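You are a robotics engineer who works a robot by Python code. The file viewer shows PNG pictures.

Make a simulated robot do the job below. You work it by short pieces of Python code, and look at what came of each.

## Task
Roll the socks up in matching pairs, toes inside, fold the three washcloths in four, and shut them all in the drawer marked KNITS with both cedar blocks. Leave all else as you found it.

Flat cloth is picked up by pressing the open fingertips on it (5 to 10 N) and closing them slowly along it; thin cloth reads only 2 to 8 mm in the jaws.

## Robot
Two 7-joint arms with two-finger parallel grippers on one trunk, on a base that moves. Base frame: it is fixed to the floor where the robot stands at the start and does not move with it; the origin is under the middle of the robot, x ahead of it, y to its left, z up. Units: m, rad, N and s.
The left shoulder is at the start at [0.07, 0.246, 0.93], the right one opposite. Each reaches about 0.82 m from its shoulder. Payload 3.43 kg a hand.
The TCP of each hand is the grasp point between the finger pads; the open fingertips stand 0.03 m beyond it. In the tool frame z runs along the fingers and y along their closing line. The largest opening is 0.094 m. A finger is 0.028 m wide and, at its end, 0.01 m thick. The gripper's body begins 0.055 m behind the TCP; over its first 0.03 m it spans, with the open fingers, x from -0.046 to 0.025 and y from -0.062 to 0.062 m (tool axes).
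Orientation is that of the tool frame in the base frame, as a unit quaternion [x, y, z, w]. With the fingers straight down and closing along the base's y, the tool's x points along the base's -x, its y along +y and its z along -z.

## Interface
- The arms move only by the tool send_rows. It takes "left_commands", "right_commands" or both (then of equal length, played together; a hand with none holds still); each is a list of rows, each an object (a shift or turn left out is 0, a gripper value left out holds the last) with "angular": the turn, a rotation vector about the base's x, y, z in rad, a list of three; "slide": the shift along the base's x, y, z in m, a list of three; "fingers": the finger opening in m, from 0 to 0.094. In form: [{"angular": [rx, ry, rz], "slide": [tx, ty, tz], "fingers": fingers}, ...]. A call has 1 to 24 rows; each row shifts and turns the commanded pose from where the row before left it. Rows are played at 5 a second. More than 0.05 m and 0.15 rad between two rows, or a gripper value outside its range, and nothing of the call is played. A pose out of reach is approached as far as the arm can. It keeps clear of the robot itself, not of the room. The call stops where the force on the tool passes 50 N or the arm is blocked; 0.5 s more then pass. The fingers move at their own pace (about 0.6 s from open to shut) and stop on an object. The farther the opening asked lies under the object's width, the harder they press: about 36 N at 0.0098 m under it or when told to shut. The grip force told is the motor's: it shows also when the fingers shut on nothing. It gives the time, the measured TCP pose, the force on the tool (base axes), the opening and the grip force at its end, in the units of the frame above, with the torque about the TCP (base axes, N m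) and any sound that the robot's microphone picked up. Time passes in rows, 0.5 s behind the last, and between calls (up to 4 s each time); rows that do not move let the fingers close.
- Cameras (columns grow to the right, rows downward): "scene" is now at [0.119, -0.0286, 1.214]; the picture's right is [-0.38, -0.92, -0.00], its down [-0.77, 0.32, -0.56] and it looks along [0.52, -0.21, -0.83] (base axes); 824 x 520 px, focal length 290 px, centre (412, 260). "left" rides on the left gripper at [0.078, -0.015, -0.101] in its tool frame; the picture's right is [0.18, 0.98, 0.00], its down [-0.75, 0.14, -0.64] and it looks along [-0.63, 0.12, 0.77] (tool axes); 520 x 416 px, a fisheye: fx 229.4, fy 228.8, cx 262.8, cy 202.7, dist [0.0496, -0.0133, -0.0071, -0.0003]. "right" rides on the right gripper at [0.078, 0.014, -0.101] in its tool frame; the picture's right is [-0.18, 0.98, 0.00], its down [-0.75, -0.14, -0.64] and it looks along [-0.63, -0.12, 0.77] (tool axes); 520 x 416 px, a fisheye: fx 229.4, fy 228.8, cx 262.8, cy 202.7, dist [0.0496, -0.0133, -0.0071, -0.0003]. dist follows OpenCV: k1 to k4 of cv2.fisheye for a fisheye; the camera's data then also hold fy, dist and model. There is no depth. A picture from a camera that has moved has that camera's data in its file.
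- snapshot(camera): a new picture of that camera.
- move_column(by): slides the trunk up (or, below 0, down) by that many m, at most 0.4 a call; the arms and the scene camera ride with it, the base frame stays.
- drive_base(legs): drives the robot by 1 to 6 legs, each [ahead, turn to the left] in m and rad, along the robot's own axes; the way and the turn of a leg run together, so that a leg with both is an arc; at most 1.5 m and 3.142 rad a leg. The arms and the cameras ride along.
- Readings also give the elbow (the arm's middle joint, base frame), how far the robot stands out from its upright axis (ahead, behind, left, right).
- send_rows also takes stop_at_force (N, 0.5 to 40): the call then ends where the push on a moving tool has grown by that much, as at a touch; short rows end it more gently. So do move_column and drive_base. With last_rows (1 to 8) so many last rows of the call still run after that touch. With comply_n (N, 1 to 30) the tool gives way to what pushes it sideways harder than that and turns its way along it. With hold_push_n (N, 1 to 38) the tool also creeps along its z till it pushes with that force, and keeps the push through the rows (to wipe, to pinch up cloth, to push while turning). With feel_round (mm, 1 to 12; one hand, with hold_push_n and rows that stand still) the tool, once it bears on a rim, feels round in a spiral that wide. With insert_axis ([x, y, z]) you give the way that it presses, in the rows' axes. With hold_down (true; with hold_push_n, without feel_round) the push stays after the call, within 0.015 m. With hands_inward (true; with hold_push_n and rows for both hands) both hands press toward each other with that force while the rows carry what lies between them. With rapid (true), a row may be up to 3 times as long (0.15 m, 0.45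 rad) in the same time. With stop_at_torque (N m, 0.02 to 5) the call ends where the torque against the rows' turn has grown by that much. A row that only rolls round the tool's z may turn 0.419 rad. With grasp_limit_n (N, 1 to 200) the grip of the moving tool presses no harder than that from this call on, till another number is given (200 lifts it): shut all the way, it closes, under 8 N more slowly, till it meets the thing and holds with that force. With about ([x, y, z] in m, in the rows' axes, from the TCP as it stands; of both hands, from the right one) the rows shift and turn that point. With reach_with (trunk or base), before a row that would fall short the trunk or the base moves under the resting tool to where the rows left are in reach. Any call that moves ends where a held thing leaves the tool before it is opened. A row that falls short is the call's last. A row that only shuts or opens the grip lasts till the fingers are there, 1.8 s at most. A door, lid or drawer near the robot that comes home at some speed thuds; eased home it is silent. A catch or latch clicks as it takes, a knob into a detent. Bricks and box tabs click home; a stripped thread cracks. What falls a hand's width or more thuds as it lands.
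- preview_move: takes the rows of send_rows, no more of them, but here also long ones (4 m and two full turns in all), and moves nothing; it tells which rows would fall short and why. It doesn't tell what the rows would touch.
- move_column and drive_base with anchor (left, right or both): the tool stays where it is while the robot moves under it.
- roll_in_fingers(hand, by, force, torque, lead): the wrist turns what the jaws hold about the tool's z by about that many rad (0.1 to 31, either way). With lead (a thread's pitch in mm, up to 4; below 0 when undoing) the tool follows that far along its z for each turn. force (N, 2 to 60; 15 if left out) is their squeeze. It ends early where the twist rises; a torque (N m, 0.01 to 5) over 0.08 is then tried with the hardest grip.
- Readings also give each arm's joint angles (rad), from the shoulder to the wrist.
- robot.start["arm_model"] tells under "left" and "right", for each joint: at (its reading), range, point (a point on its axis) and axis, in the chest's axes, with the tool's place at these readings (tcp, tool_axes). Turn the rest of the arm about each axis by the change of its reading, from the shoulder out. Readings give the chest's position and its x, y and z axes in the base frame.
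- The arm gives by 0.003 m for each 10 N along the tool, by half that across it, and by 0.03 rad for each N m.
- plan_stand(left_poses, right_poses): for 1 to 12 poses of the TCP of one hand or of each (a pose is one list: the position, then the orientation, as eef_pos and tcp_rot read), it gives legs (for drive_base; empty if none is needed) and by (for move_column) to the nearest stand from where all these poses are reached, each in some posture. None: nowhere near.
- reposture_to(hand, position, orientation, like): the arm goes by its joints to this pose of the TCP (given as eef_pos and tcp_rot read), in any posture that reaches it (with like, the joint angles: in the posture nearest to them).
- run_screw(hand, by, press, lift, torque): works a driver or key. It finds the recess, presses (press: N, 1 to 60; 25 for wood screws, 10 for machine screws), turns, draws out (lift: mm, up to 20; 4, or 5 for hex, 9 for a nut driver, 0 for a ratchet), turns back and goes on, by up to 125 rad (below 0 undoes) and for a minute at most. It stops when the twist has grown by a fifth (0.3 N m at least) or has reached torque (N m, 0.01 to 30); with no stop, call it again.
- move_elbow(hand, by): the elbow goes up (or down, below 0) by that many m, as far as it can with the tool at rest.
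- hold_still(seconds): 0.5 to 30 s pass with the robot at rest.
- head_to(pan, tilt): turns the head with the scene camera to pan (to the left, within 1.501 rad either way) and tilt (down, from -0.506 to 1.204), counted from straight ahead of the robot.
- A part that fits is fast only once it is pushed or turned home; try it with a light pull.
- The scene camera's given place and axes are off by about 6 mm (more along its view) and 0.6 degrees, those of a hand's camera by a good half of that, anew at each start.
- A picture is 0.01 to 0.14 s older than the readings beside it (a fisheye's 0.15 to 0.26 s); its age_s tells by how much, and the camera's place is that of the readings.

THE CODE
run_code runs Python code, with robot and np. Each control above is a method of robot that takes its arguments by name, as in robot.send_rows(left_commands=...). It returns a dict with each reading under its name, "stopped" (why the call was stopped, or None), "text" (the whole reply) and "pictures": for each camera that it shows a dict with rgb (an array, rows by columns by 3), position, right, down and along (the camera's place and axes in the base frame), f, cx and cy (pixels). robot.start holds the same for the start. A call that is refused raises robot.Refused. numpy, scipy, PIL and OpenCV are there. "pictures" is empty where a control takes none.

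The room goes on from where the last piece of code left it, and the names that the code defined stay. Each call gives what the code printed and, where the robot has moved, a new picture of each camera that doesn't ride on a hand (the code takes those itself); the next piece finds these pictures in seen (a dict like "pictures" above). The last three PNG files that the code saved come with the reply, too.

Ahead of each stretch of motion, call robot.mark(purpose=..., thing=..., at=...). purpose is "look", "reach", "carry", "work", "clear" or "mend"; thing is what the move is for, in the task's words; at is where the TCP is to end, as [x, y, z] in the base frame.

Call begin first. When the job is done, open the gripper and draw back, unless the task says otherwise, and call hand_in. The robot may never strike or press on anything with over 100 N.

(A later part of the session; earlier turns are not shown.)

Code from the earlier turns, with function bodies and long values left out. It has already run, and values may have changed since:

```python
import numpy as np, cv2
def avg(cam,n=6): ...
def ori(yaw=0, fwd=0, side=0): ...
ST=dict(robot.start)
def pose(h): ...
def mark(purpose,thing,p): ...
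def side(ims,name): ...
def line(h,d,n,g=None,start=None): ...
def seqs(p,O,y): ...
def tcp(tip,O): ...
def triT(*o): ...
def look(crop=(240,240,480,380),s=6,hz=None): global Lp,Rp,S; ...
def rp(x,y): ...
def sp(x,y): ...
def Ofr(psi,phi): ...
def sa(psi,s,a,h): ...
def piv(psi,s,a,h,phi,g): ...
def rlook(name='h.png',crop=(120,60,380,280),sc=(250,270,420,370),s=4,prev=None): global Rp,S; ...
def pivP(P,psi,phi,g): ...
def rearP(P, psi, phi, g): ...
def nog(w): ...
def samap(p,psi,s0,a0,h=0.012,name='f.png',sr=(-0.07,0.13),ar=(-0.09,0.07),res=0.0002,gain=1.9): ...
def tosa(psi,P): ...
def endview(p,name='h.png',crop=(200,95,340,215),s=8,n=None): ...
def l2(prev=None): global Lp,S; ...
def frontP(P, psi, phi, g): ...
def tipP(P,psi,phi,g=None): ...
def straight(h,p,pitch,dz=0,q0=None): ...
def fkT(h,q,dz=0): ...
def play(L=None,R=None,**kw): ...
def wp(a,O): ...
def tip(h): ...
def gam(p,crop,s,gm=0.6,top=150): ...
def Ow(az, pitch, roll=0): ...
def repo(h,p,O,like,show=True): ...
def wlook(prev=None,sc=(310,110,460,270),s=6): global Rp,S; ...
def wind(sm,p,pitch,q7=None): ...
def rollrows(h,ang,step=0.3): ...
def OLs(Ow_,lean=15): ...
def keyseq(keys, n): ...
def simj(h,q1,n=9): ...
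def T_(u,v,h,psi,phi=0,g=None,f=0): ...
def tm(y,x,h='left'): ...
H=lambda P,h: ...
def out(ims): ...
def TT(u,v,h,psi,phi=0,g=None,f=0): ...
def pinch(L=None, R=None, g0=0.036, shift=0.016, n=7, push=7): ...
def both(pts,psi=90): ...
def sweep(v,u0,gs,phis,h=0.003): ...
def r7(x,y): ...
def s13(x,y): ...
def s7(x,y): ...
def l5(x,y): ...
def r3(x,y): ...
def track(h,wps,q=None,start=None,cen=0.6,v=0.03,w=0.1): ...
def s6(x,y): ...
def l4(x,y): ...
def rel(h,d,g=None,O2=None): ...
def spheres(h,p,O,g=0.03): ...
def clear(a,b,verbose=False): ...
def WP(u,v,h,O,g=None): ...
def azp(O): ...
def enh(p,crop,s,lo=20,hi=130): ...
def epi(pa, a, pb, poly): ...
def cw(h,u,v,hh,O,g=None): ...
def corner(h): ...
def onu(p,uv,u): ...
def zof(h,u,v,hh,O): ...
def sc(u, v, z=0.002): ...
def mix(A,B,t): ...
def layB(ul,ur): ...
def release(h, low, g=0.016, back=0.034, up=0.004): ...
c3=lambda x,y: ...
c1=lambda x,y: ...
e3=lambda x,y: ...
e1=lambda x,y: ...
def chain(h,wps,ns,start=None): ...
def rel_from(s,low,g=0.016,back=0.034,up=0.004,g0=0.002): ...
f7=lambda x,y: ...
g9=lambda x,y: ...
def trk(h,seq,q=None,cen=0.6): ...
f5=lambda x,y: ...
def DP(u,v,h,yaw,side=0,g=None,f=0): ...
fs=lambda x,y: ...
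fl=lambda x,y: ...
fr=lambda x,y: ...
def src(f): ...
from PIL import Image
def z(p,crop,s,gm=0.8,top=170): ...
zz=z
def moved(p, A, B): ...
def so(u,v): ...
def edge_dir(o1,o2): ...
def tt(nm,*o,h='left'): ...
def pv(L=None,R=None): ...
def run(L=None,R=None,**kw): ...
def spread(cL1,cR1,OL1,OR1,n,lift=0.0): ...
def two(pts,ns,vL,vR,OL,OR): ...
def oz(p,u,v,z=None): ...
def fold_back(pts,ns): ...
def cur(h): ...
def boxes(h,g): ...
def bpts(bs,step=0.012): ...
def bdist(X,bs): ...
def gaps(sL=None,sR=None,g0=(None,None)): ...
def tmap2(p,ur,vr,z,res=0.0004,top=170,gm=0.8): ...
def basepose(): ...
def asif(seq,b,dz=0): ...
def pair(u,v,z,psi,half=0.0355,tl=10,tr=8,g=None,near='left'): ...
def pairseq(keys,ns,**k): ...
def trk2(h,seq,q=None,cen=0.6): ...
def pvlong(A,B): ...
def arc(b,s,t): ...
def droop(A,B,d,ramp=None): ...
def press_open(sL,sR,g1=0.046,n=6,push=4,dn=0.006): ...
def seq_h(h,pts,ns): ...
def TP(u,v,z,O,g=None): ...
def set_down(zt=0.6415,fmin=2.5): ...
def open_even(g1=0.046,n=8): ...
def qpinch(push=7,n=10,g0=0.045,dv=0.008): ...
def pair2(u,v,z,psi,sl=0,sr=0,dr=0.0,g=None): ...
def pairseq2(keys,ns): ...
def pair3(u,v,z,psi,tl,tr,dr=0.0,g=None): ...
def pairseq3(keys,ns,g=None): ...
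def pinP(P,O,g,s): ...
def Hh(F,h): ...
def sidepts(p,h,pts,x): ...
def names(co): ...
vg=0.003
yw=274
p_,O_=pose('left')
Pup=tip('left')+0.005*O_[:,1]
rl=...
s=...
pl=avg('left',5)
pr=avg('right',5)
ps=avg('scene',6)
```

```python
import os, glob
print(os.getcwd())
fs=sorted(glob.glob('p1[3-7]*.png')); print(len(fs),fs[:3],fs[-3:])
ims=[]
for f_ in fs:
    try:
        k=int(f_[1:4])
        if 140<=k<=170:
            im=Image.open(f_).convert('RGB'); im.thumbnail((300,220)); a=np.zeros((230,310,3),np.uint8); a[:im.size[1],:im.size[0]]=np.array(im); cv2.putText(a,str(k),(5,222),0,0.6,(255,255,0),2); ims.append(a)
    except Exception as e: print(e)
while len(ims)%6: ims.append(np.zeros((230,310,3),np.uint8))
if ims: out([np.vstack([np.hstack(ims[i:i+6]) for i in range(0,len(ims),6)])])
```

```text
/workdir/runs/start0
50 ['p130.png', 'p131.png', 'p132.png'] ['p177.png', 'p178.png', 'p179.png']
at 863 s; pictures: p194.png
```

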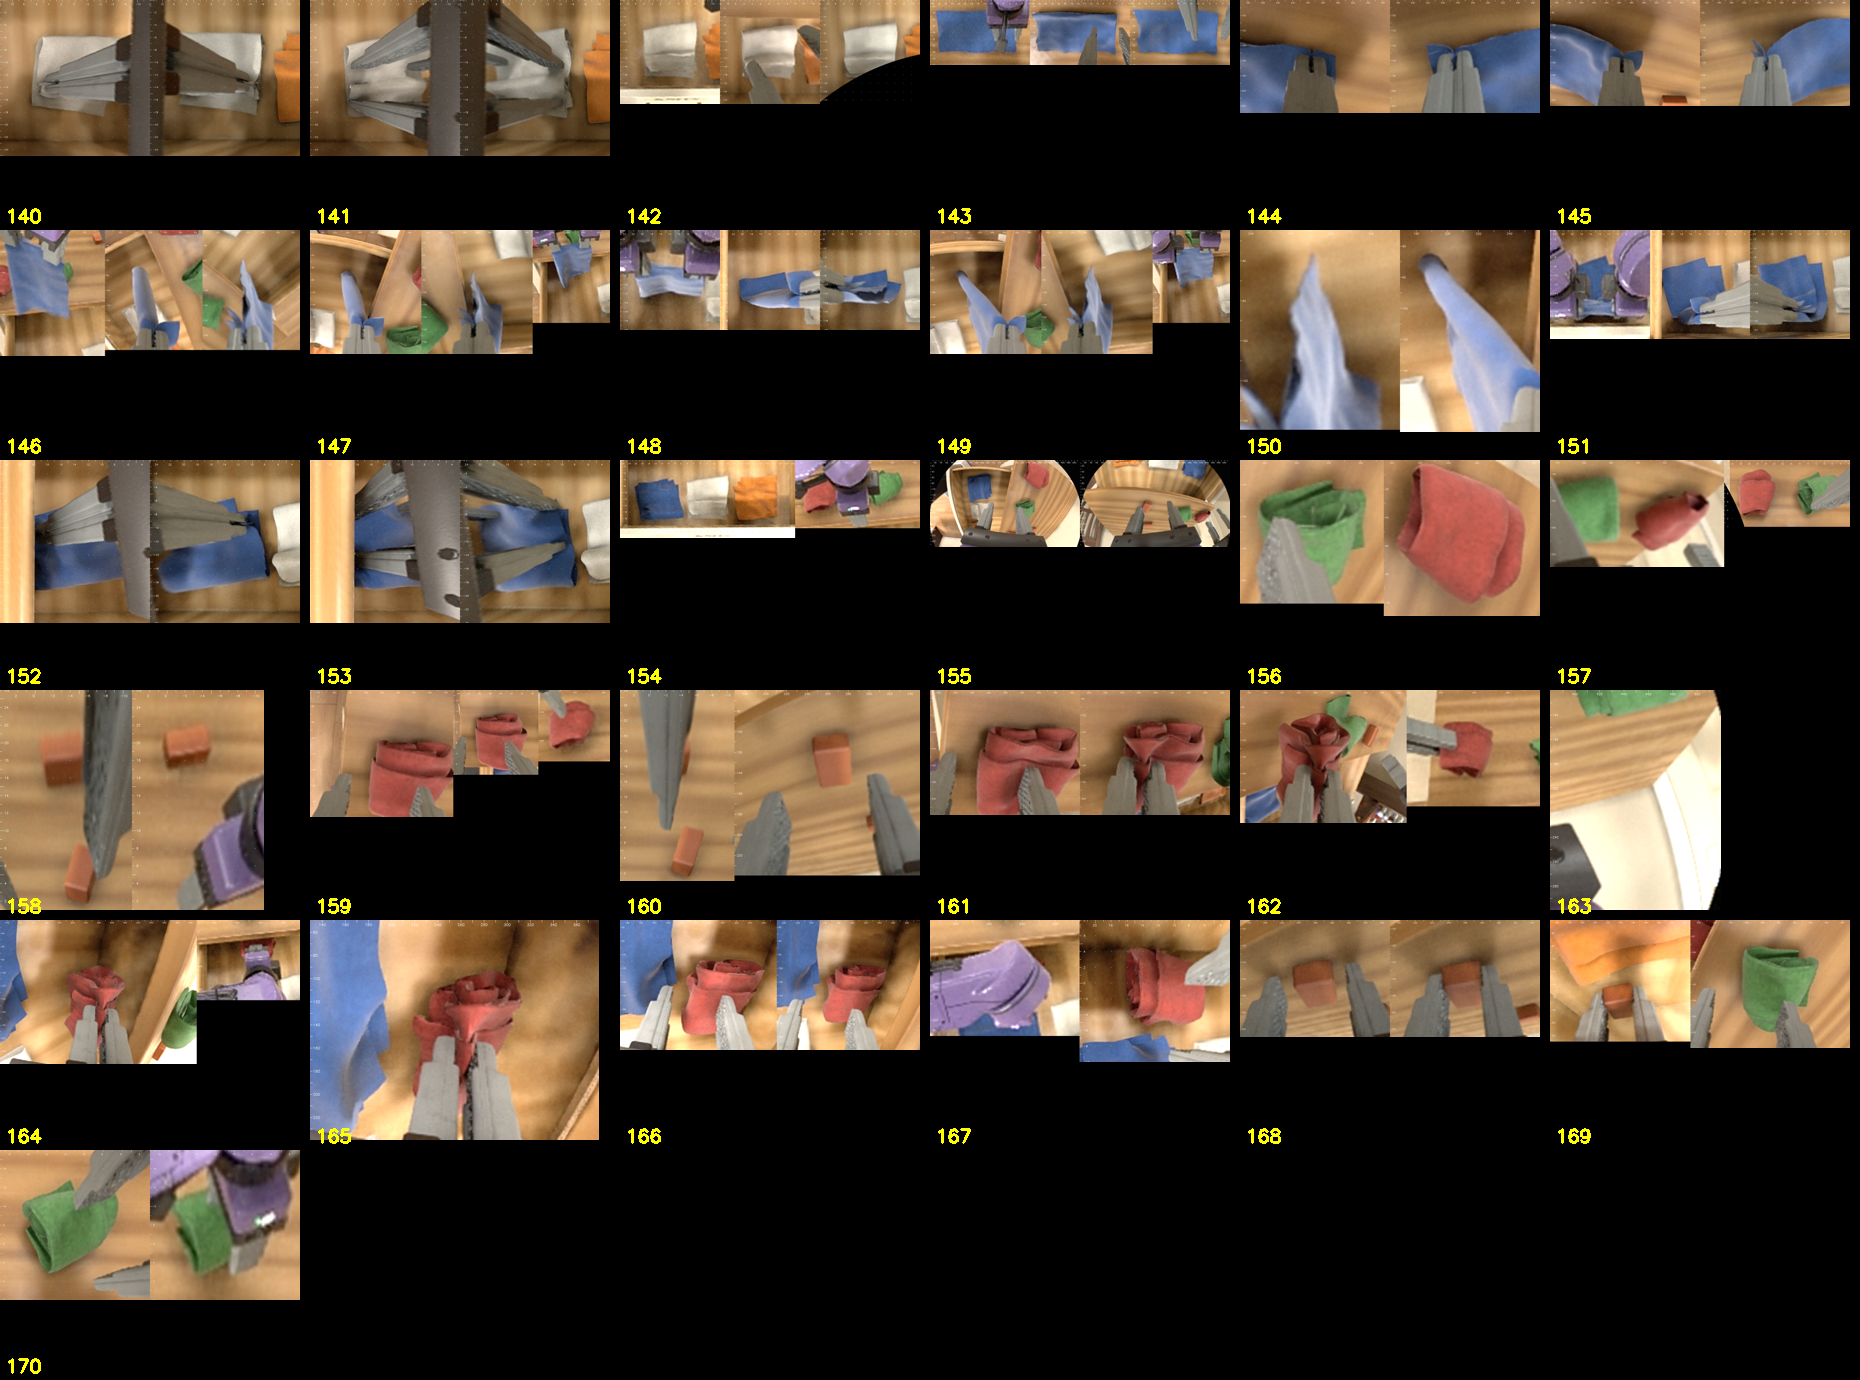

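View /workdir/runs/start0/p154.png

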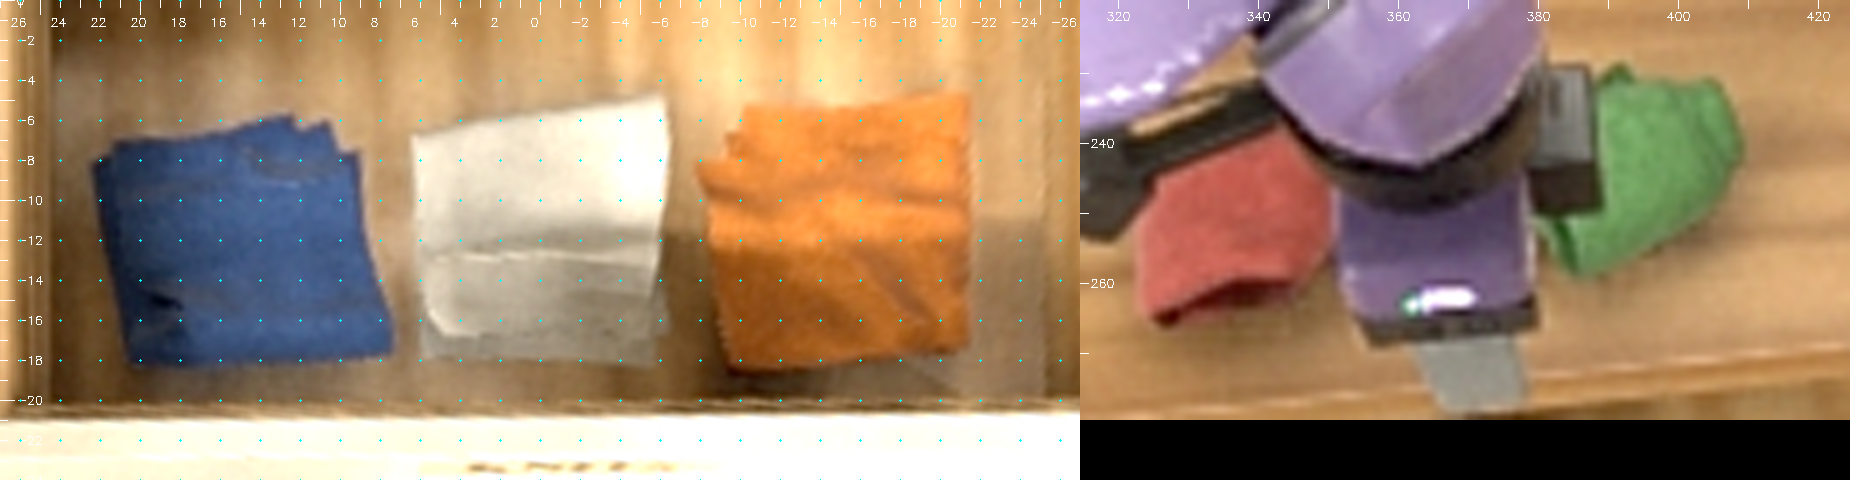

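View /workdir/runs/start0/p151.png

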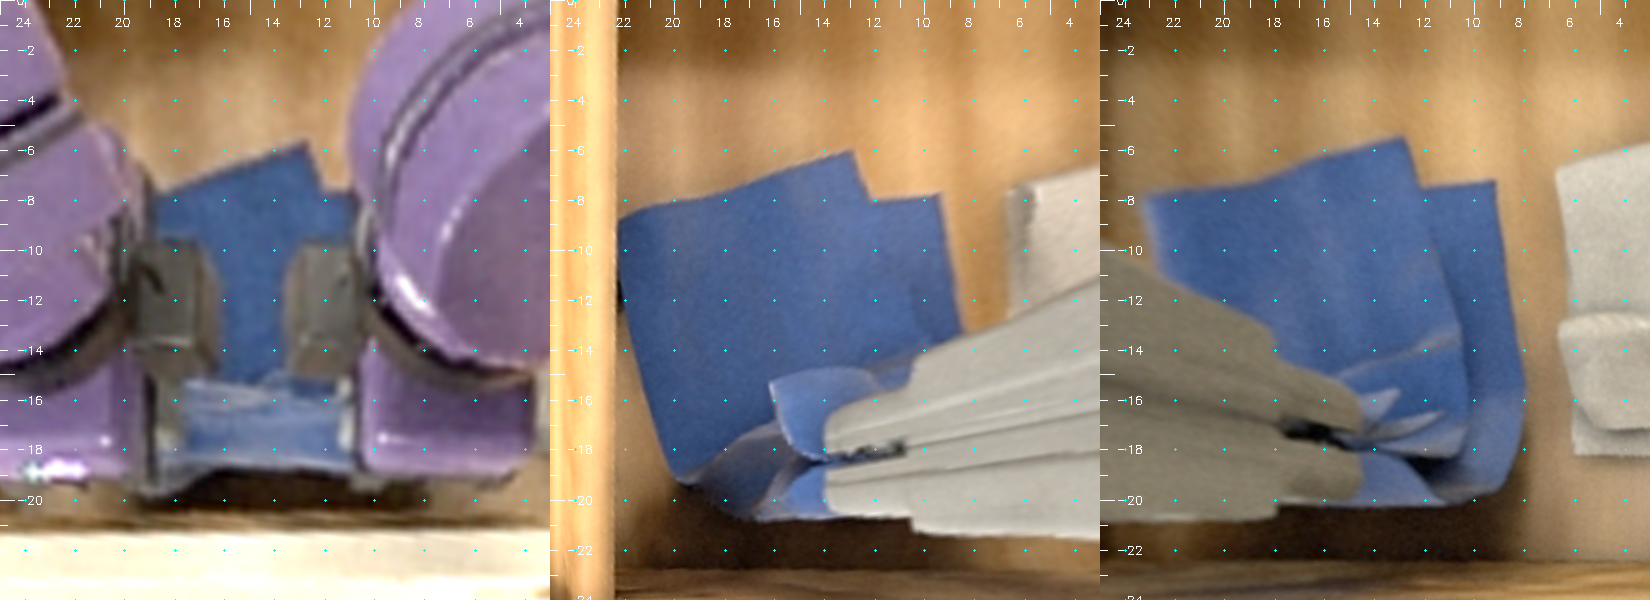

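```python
vp=0.05
def plan_front(yw,t0,t1,zp=0.70):
    a=chain('left',[TP(-0.135,0.012,0.775,ori(yw,0,15),0.032),TP(-0.225,0.035,0.785,ori(yw,0,16),0.018),TP(-0.28,vp,0.765,ori(yw,0,t0),0.012),TP(-0.287,vp,0.73,ori(yw,0,t0),0.012),TP(-0.275,vp,zp,ori(yw,0,t0),0.012)],[2,3,2,1,1])
    b=chain('left',[TP(-0.012,vp,zp,ori(yw,0,t1),0.012)],[12],start=a[-1])
    return a,b
for yw_,t0,t1 in [(270,20,38),(270,16,38)]:
    a,b=plan_front(yw_,t0,t1)
    print(t0,pv(L=a+b)); print(gaps(sL=a)); print({k:v for k,v in gaps(sL=b).items() if k!='Lfront'})
print(ST.get('stands out'), [k for k in ST.keys()])
```

```text
20 left hand would fall short: row 7 (row 7: the arm would meet the robot's body; short by 0.016 m and 0.017 rad; another posture of the arm reaches the last pose; with reach_with the robot looks for a place from which the rows are in reach)
{'Lfront': (0.01, 8)}
{'Ledge': (0.005, 11)}
16 every row is in reach
{'Lfront': (0.008, 8)}
{'Ledge': (0.005, 11)}
[0.51, 0.27, 0.31, 0.6] ['stopped', 'text', 'clock', 'left_eef_pos', 'left_tcp_rot', 'left_wrist_force', 'left_ft_torque', 'left_finger_gap', 'left_gripper_force', 'left_joint angles', 'left_elbow', 'right_eef_pos', 'right_tcp_rot', 'right_wrist_force', 'right_ft_torque', 'right_finger_gap', 'right_gripper_force', 'right_joint angles', 'right_elbow', 'trunk travel left (down, up)', 'robot x, y, heading', 'stands out', 'chest position', 'chest axes', 'head pan, tilt', 'pictures', 'arm_model', 'left hand out of reach, approached as far as the arm can', "left joints allow a turn about the tool's z of", "right joints allow a turn about the tool's z of", 'stopped in row 8 (left hand)', 'left_mean force', 'right_mean force', 'right hand out of reach, approached as far as the arm can']
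at 863 s; pictures: scene
```

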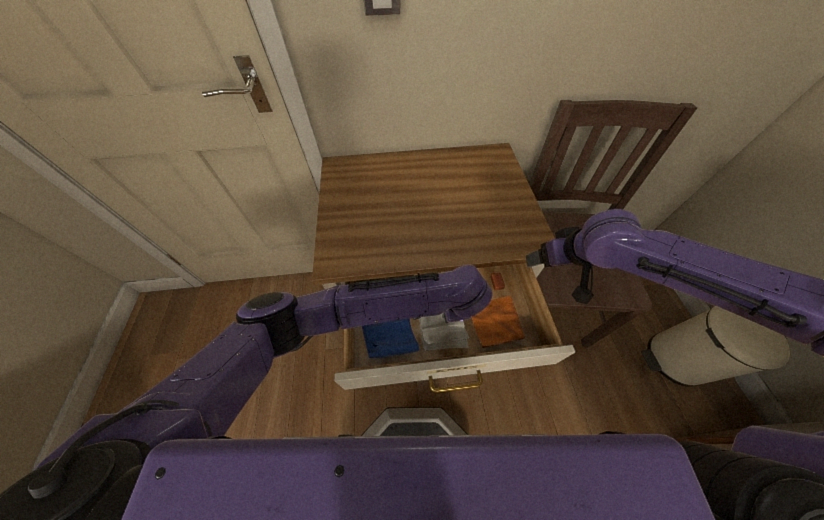

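```python
def plan_front(yw,t0,t1,zp=0.70):
    a=chain('left',[TP(-0.135,0.01,0.772,ori(yw,0,13),0.032),TP(-0.225,0.03,0.775,ori(yw,0,10),0.018),TP(-0.275,vp,0.762,ori(yw,0,t0),0.012),TP(-0.287,vp,0.735,ori(yw,0,t0),0.012),TP(-0.281,vp,zp,ori(yw,0,t0),0.012)],[2,3,2,1,1])
    b=chain('left',[TP(-0.012,vp,zp-0.003,ori(yw,0,t1),0.012)],[12],start=a[-1])
    return a,b
vp=0.04
for yw_,t0,t1 in [(270,8,45),(270,10,45)]:
    a,b=plan_front(yw_,t0,t1)
    print(t0,pv(L=a+b)); print(gaps(sL=a)); print({k:v for k,v in gaps(sL=b).items() if k!='Lfront'})
```

```text
8 every row is in reach
{'Lfront': (0.011, 8)}
{'Ledge': (0.009, 11)}
10 every row is in reach
{'Lfront': (0.012, 8)}
{'Ledge': (0.009, 11)}
at 863 s; pictures: scene
```

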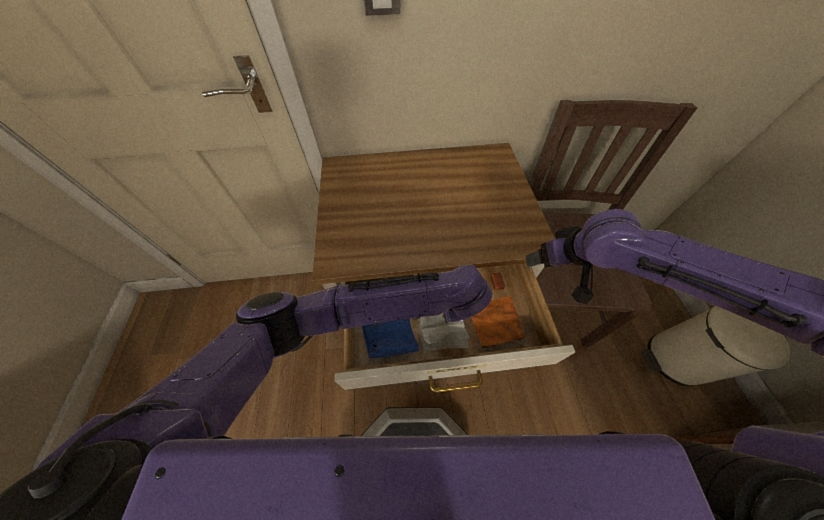

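```python
mark('reach','drawer marked KNITS',a[-1][0]); r=run(L=a)
ps=avg('scene',8); pl=avg('left',4)
out([tmap2(ps,(-0.27,0.08),(-0.29,0.29),0.645,0.0004,top=110)]); out([zz(pl,(0,0,520,416),2,top=130)])
```

```text
["left joints allow a turn about the tool's z of: [5.585, -1.222]"]
  L [-0.2865  0.0401  0.7295] z [ 0.17 -0.   -0.98] y [0.98 0.   0.17] gap 0.0119 gF 0.0 F [-0.5, 0.6, 0.7] q [ 0.73  0.16  1.45  1.95 -0.19  2.12  2.74]
  R [-0.0729 -0.2301  0.8721] z [ 0.42  0.   -0.91] y [-0.  1.  0.] gap 0.0638 gF 0.0 F [-0.4, 0.2, -0.2] q [ 1.78  1.39  1.09  2.17 -1.69 -1.17  1.13]
at 865 s; pictures: scene, p195.png, p196.png
```

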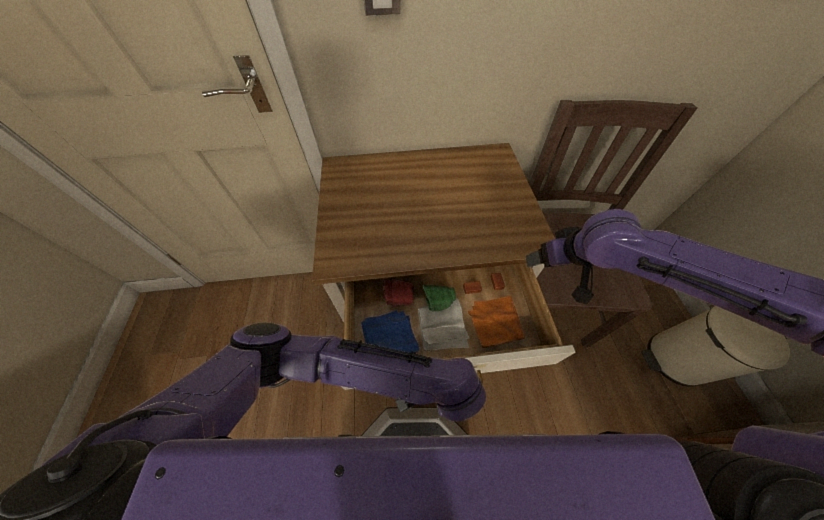

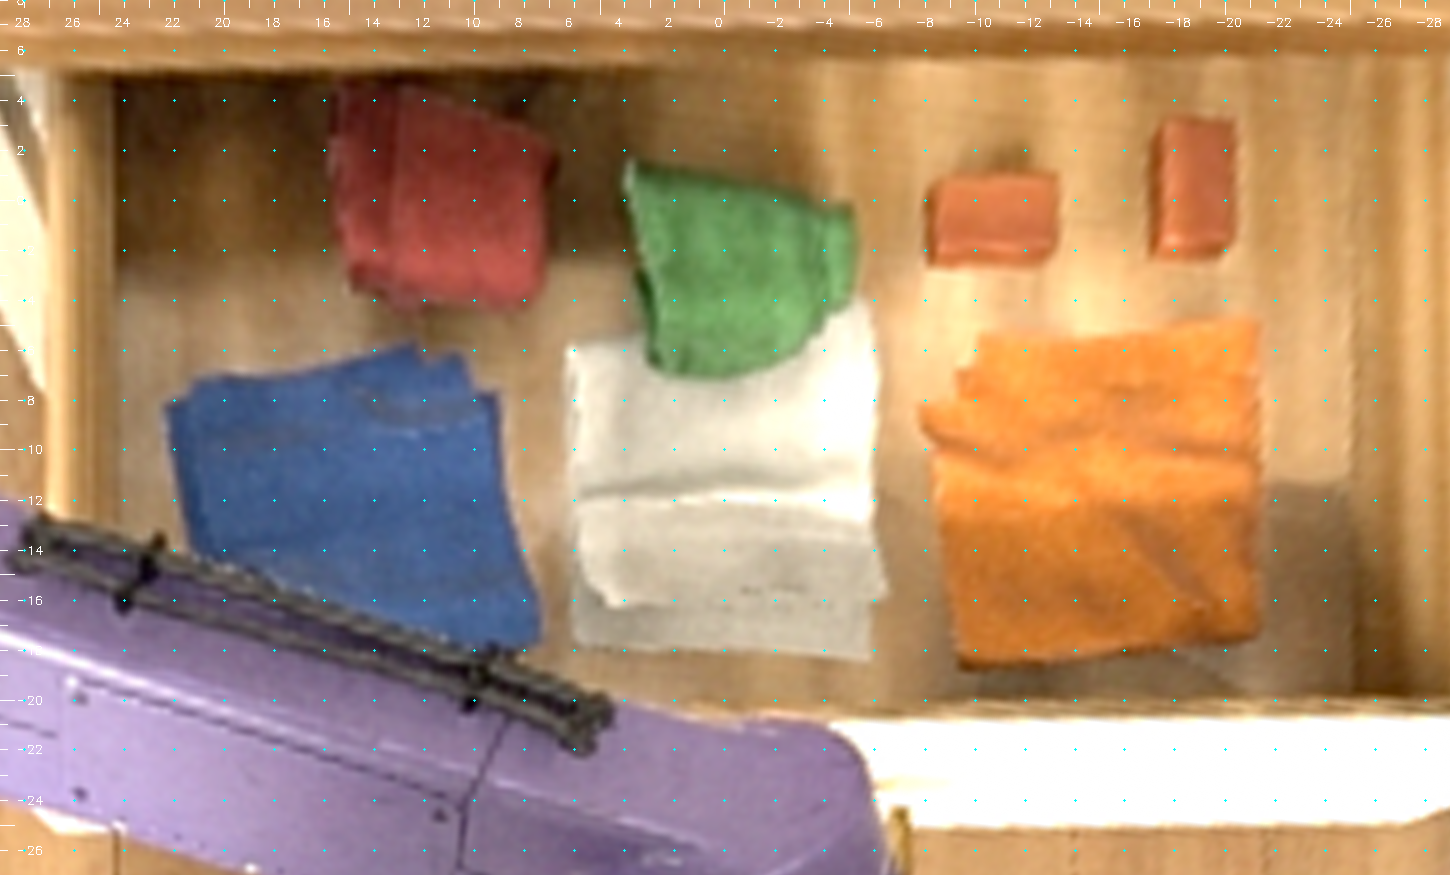

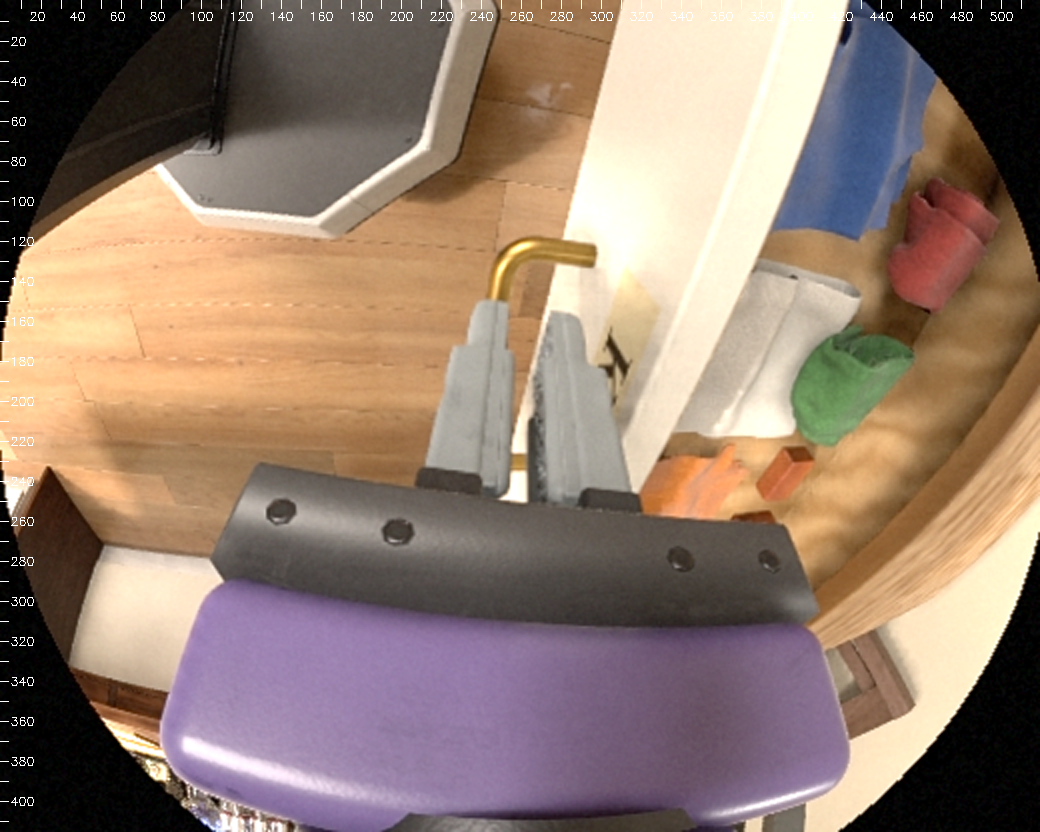

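```python
steps=[0.007,0.007,0.008,0.011,0.015,0.019,0.022,0.022,0.022,0.022,0.022,0.02,0.017,0.013,0.01,0.007,0.005]
us=-0.281+np.cumsum(steps); print(us[-1])
b=[TP(u_,vp,0.70-0.003*(u_+0.281)/0.25,ori(270,0,10+35*np.clip((u_+0.266)/0.225,0,1)),None) for u_ in us]
print({k:v for k,v in gaps(sL=b).items() if k!='Lfront'})
mark('work','drawer marked KNITS',tcp([-0.012,vp,0.697],ori(270,0,45))); r=run(L=b)
pl=avg('left',3); pr=avg('right',3); out([zz(pl,(0,0,520,416),1.5,top=150),zz(pr,(0,0,520,416),1.5,top=150)]); print(tip('left'))
```

```text
-0.03200000000000003
{'Ledge': (0.026, 16)}
["left joints allow a turn about the tool's z of: [6.283, -0.698]"]
  L [-0.0532  0.0395  0.7182] z [ 0.7  -0.   -0.71] y [ 0.71 -0.    0.7 ] gap 0.0116 gF 0.1 F [-3.3, -0.5, 0.5] q [ 0.87  0.18  1.46  1.56 -0.45  1.75  2.78]
  R [-0.073  -0.2299  0.8721] z [ 0.42  0.   -0.91] y [-0.  1.  0.] gap 0.0638 gF 0.1 F [-0.4, 0.4, -0.1] q [ 1.78  1.39  1.09  2.17 -1.7  -1.17  1.13]
[-0.03206132  0.03939842  0.69691322]
at 869 s; pictures: scene, p197.png
```

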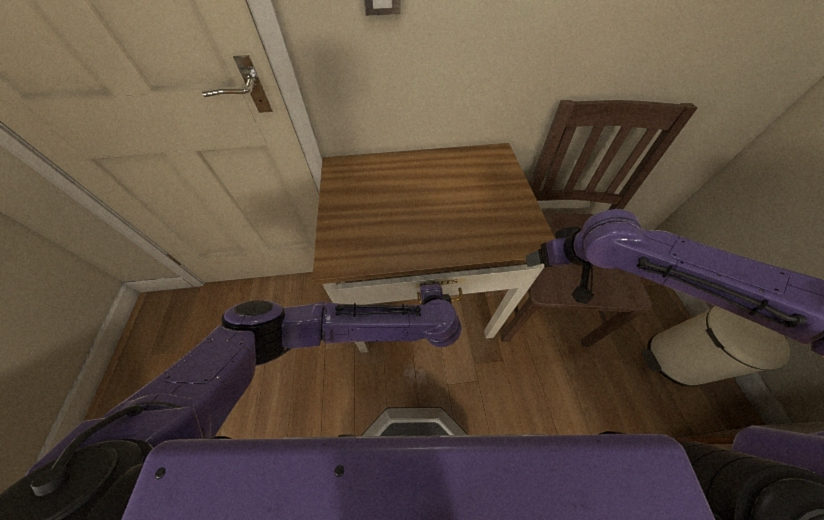

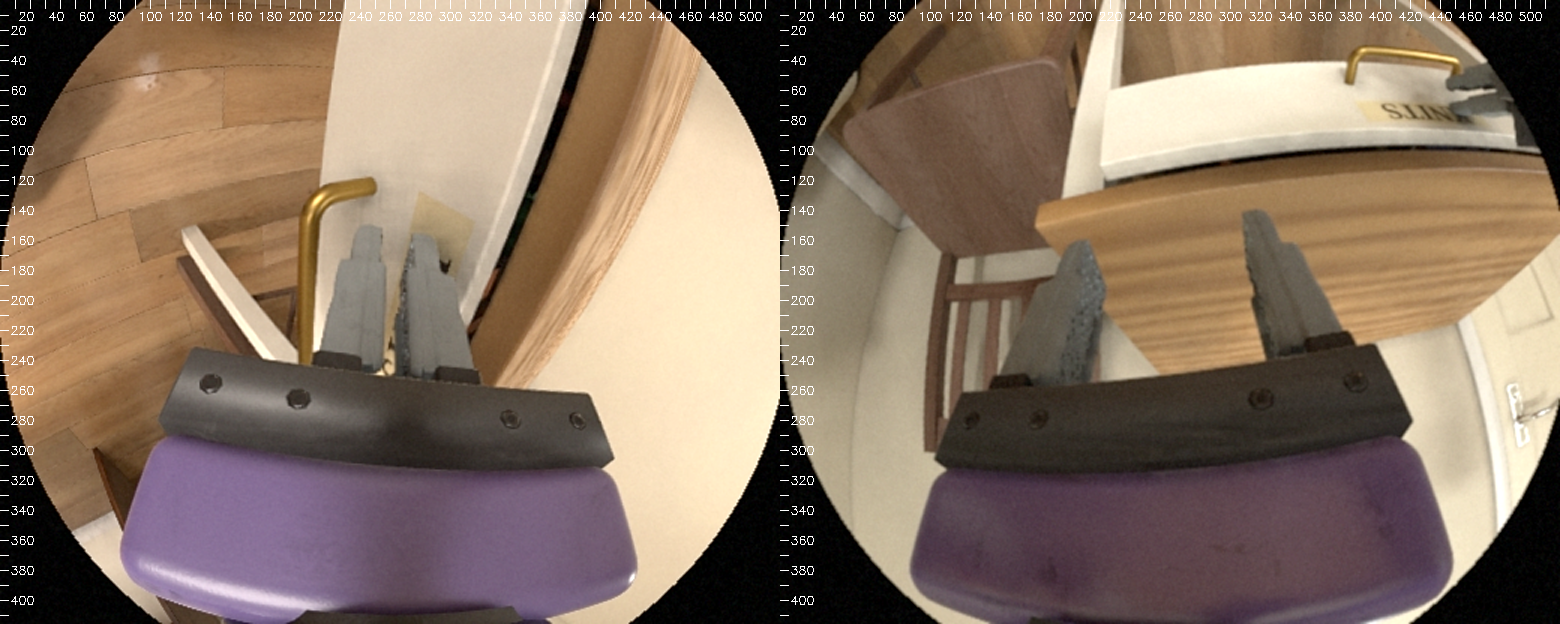

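```python
s=line('left',[0.033,0,0],13)
r=play(L=s,stop_at_force=6)
print(tip('left'))
pl=avg('left',3); pr=avg('right',4); out([zz(pl,(0,0,520,416),1.5,top=150),zz(pr,(150,0,520,200),3,top=150)])
```

```text
STOPPED: stopped in row 11 (left hand): the force on the tool changed by as much as was asked; the commanded pose now lies on the row's line, as far along as the tool got
["left joints allow a turn about the tool's z of: [6.283, -0.698]", "stopped in row 11 (left hand): the force on the tool changed by as much as was asked; the commanded pose now lies on the row's line, as far along as the tool got"]
  L [-0.032   0.0394  0.7182] z [ 0.7  -0.   -0.71] y [ 0.71 -0.    0.7 ] gap 0.0116 gF 0.1 F [-2.9, -1.7, -0.6] q [ 0.88  0.17  1.48  1.51 -0.42  1.69  2.76]
  R [-0.073  -0.23    0.8721] z [ 0.42  0.   -0.91] y [-0.  1.  0.] gap 0.0638 gF 0.0 F [-0.1, 1.2, -0.6] q [ 1.78  1.39  1.09  2.17 -1.69 -1.17  1.13]
[-0.0108188   0.03932606  0.69691322]
at 872 s; pictures: scene, p198.png
```

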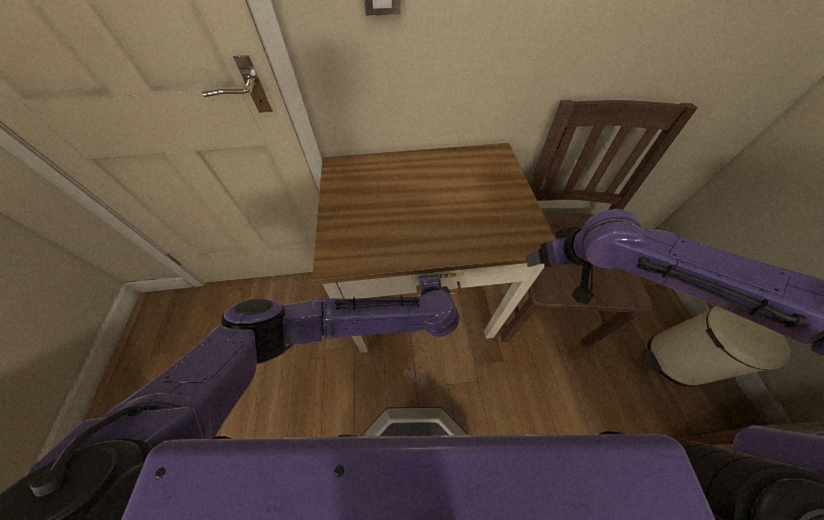

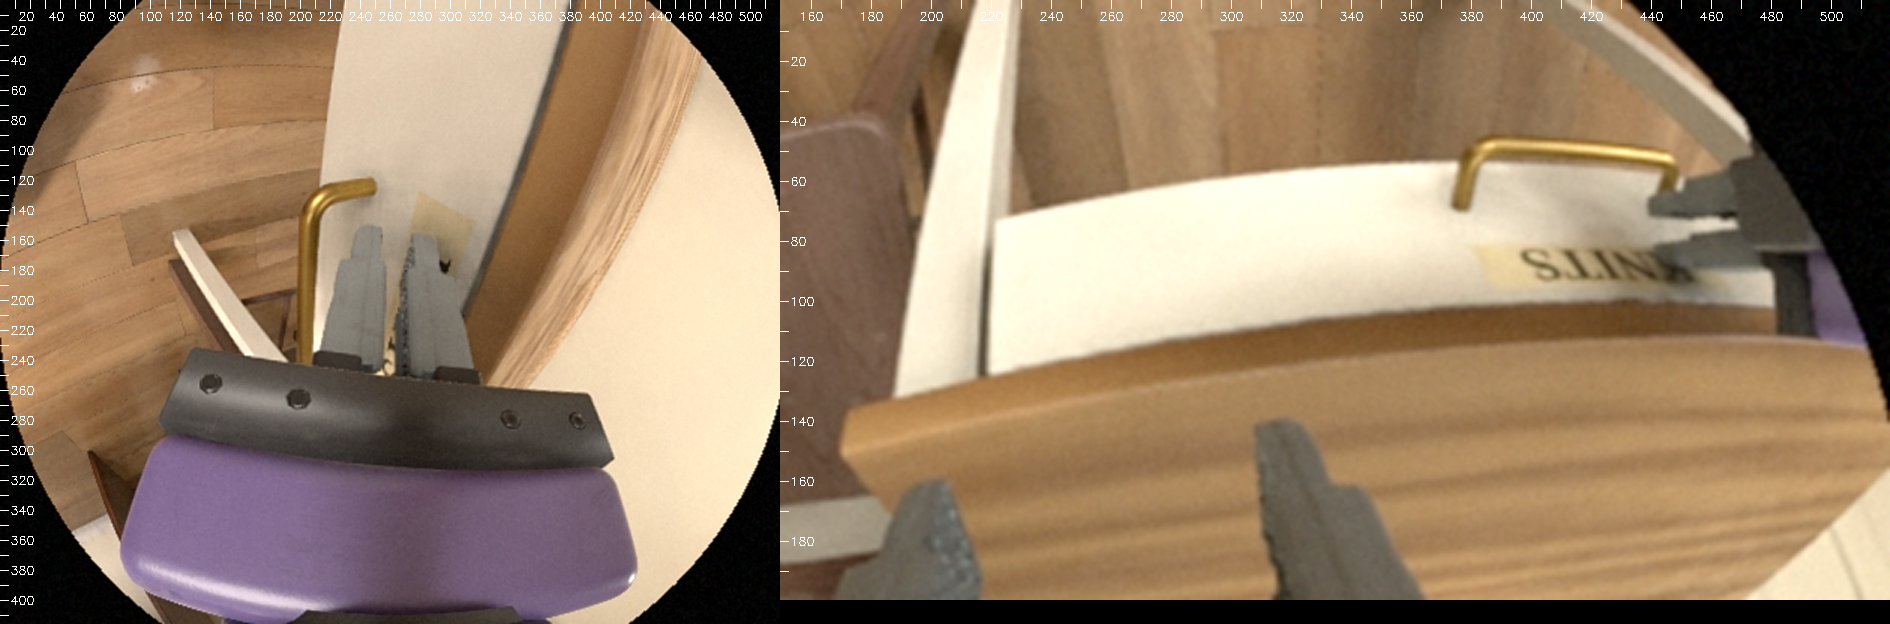

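```python
s=chain('left',[TP(-0.035,vp,0.712,ori(270,0,45),0.012),TP(-0.075,vp+0.01,0.745,ori(270,0,40),0.03),TP(-0.15,0.11,0.82,ori(270,0,22),0.08)],[1,2,4])
print(pv(L=s),{k:v for k,v in gaps(sL=s).items() if k=='Ledge' or k=='hands'})
mark('clear','drawer marked KNITS',s[-1][0]); r=run(L=s)
ps=avg('scene',6); pl=avg('left',4); pr=avg('right',4)
out([zz(ps,(290,130,660,380),4,top=170)]); out([zz(pl,(0,0,520,416),1.5,top=170),zz(pr,(150,0,520,200),3,top=170)])
print('handle posts', oz(pr,377,69,0.6645), 'bar', oz(pr,415,48,0.6645))
print(sorted(glob.glob('*.png'))[:12])
```

```text
every row is in reach {'Ledge': (0.022, 0)}
["left joints allow a turn about the tool's z of: [6.283, -1.745]"]
  L [-0.1607  0.1103  0.8483] z [ 0.38  0.   -0.92] y [0.92 0.   0.38] gap 0.08 gF 0.1 F [-1.1, -0.2, 0.4] q [ 1.06  0.45  1.61  2.22 -0.09  2.24  2.55]
  R [-0.073  -0.2299  0.872 ] z [ 0.42  0.   -0.91] y [-0.  1.  0.] gap 0.0638 gF 0.1 F [-0.4, 0.8, -0.6] q [ 1.78  1.39  1.09  2.17 -1.69 -1.17  1.13]
handle posts [-0.0027 -0.0627  0.6645] bar [-0.0397 -0.0088  0.6645]
['a.png', 'b.png', 'f.png', 'g.png', 'h.png', 'h0.png', 'h2.png', 'l.png', 'p001.png', 'p002.png', 'p003.png', 'p004.png']
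at 874 s; pictures: scene, p199.png, p200.png
```

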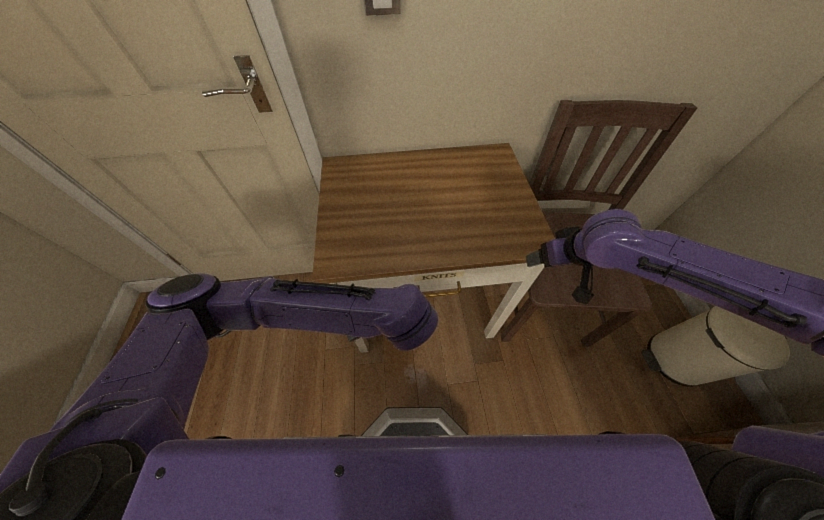

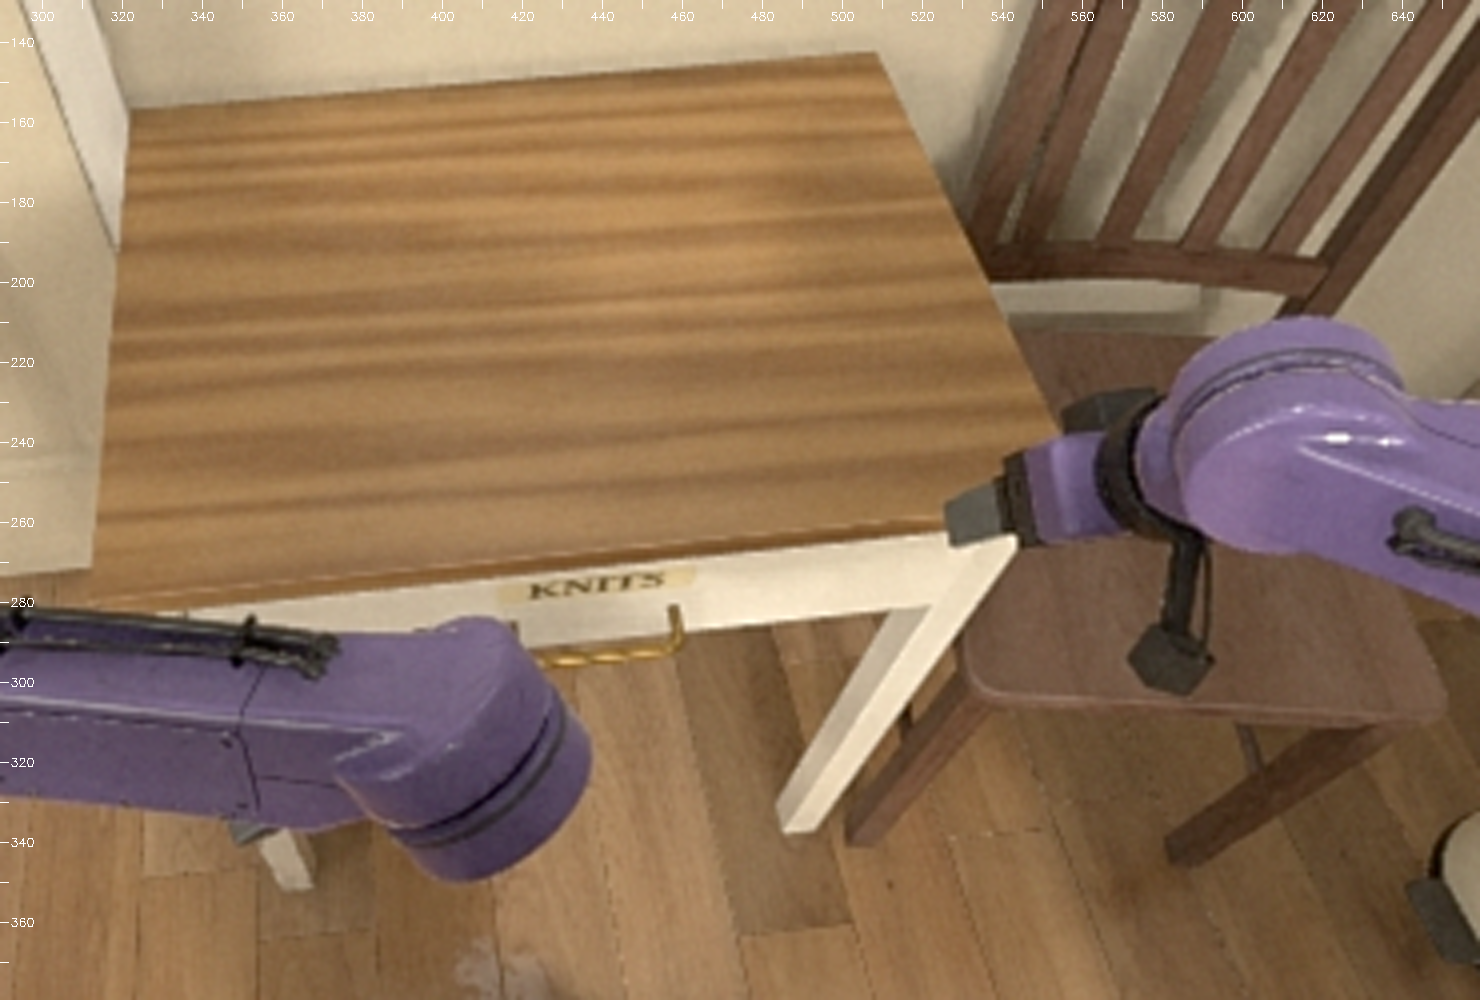

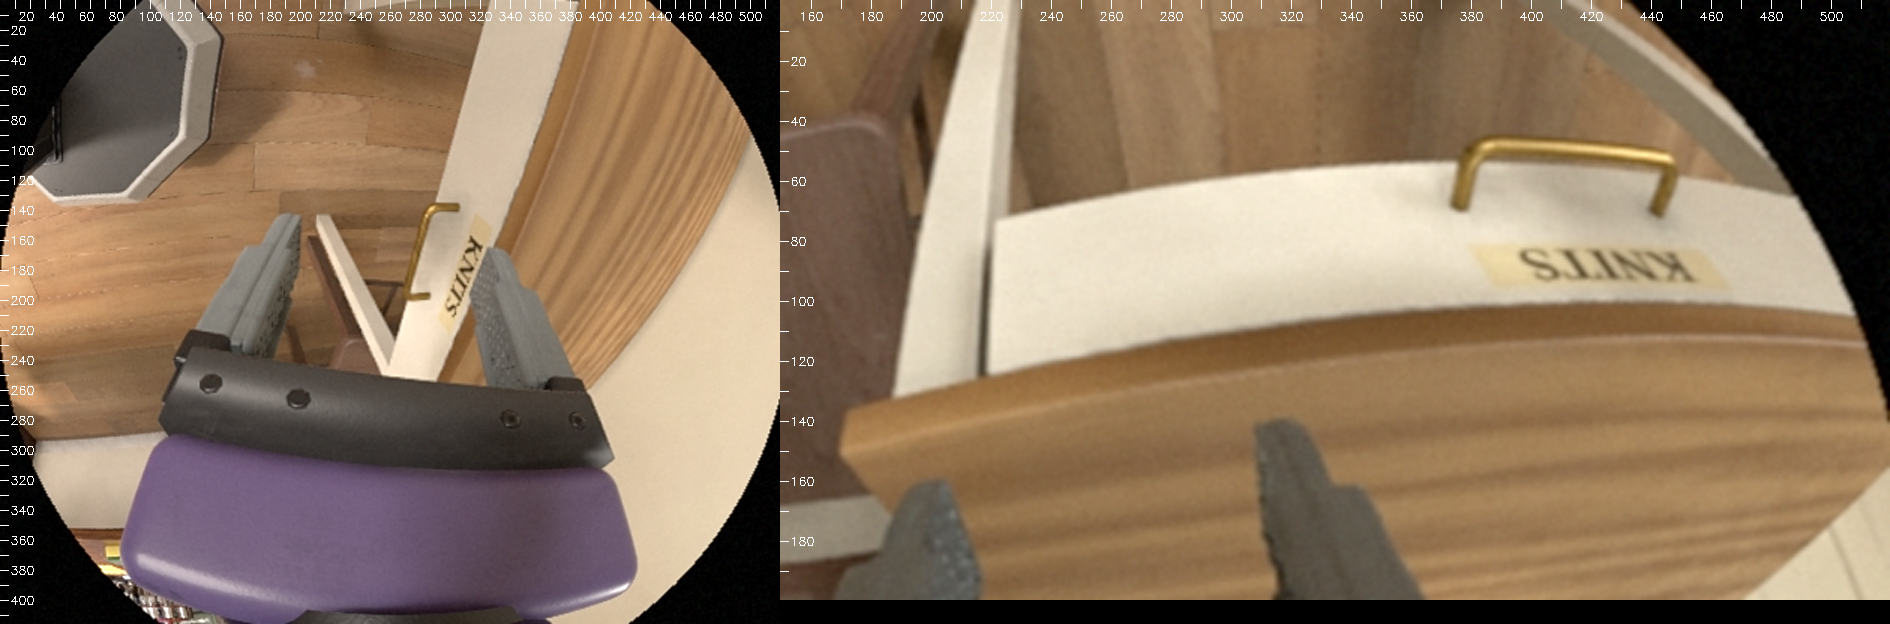

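```python
print('post -v',triT((pr,376.5,69),(pl,286.5,197.5))); print('post +v',triT((pr,442,70.5),(pl,306,138)))
print('bar -v',triT((pr,382,48.5),(pl,273,196))); print('bar +v',triT((pr,446,53),(pl,286.5,139)))
p0=robot.start['pictures']['scene']
out([p0['rgb'],ps['rgb']])
out([zz(pl,(250,110,350,230),6,top=170),tmap2(p0,(-0.10,0.06),(-0.15,0.15),0.6645,0.0005),tmap2(ps,(-0.10,0.06),(-0.15,0.15),0.6645,0.0005)])
```

```text
post -v (array([-0.0019, -0.0631,  0.6642]), [0.0005, 0.0005])
post +v (array([-0.001 ,  0.0584,  0.6631]), [0.0013, 0.0013])
bar -v (array([-0.0317, -0.0581,  0.6608]), [0.0023, 0.0023])
bar +v (array([-0.0343,  0.0547,  0.6614]), [0.0009, 0.0009])
at 874 s; pictures: p201.png, p202.png
```

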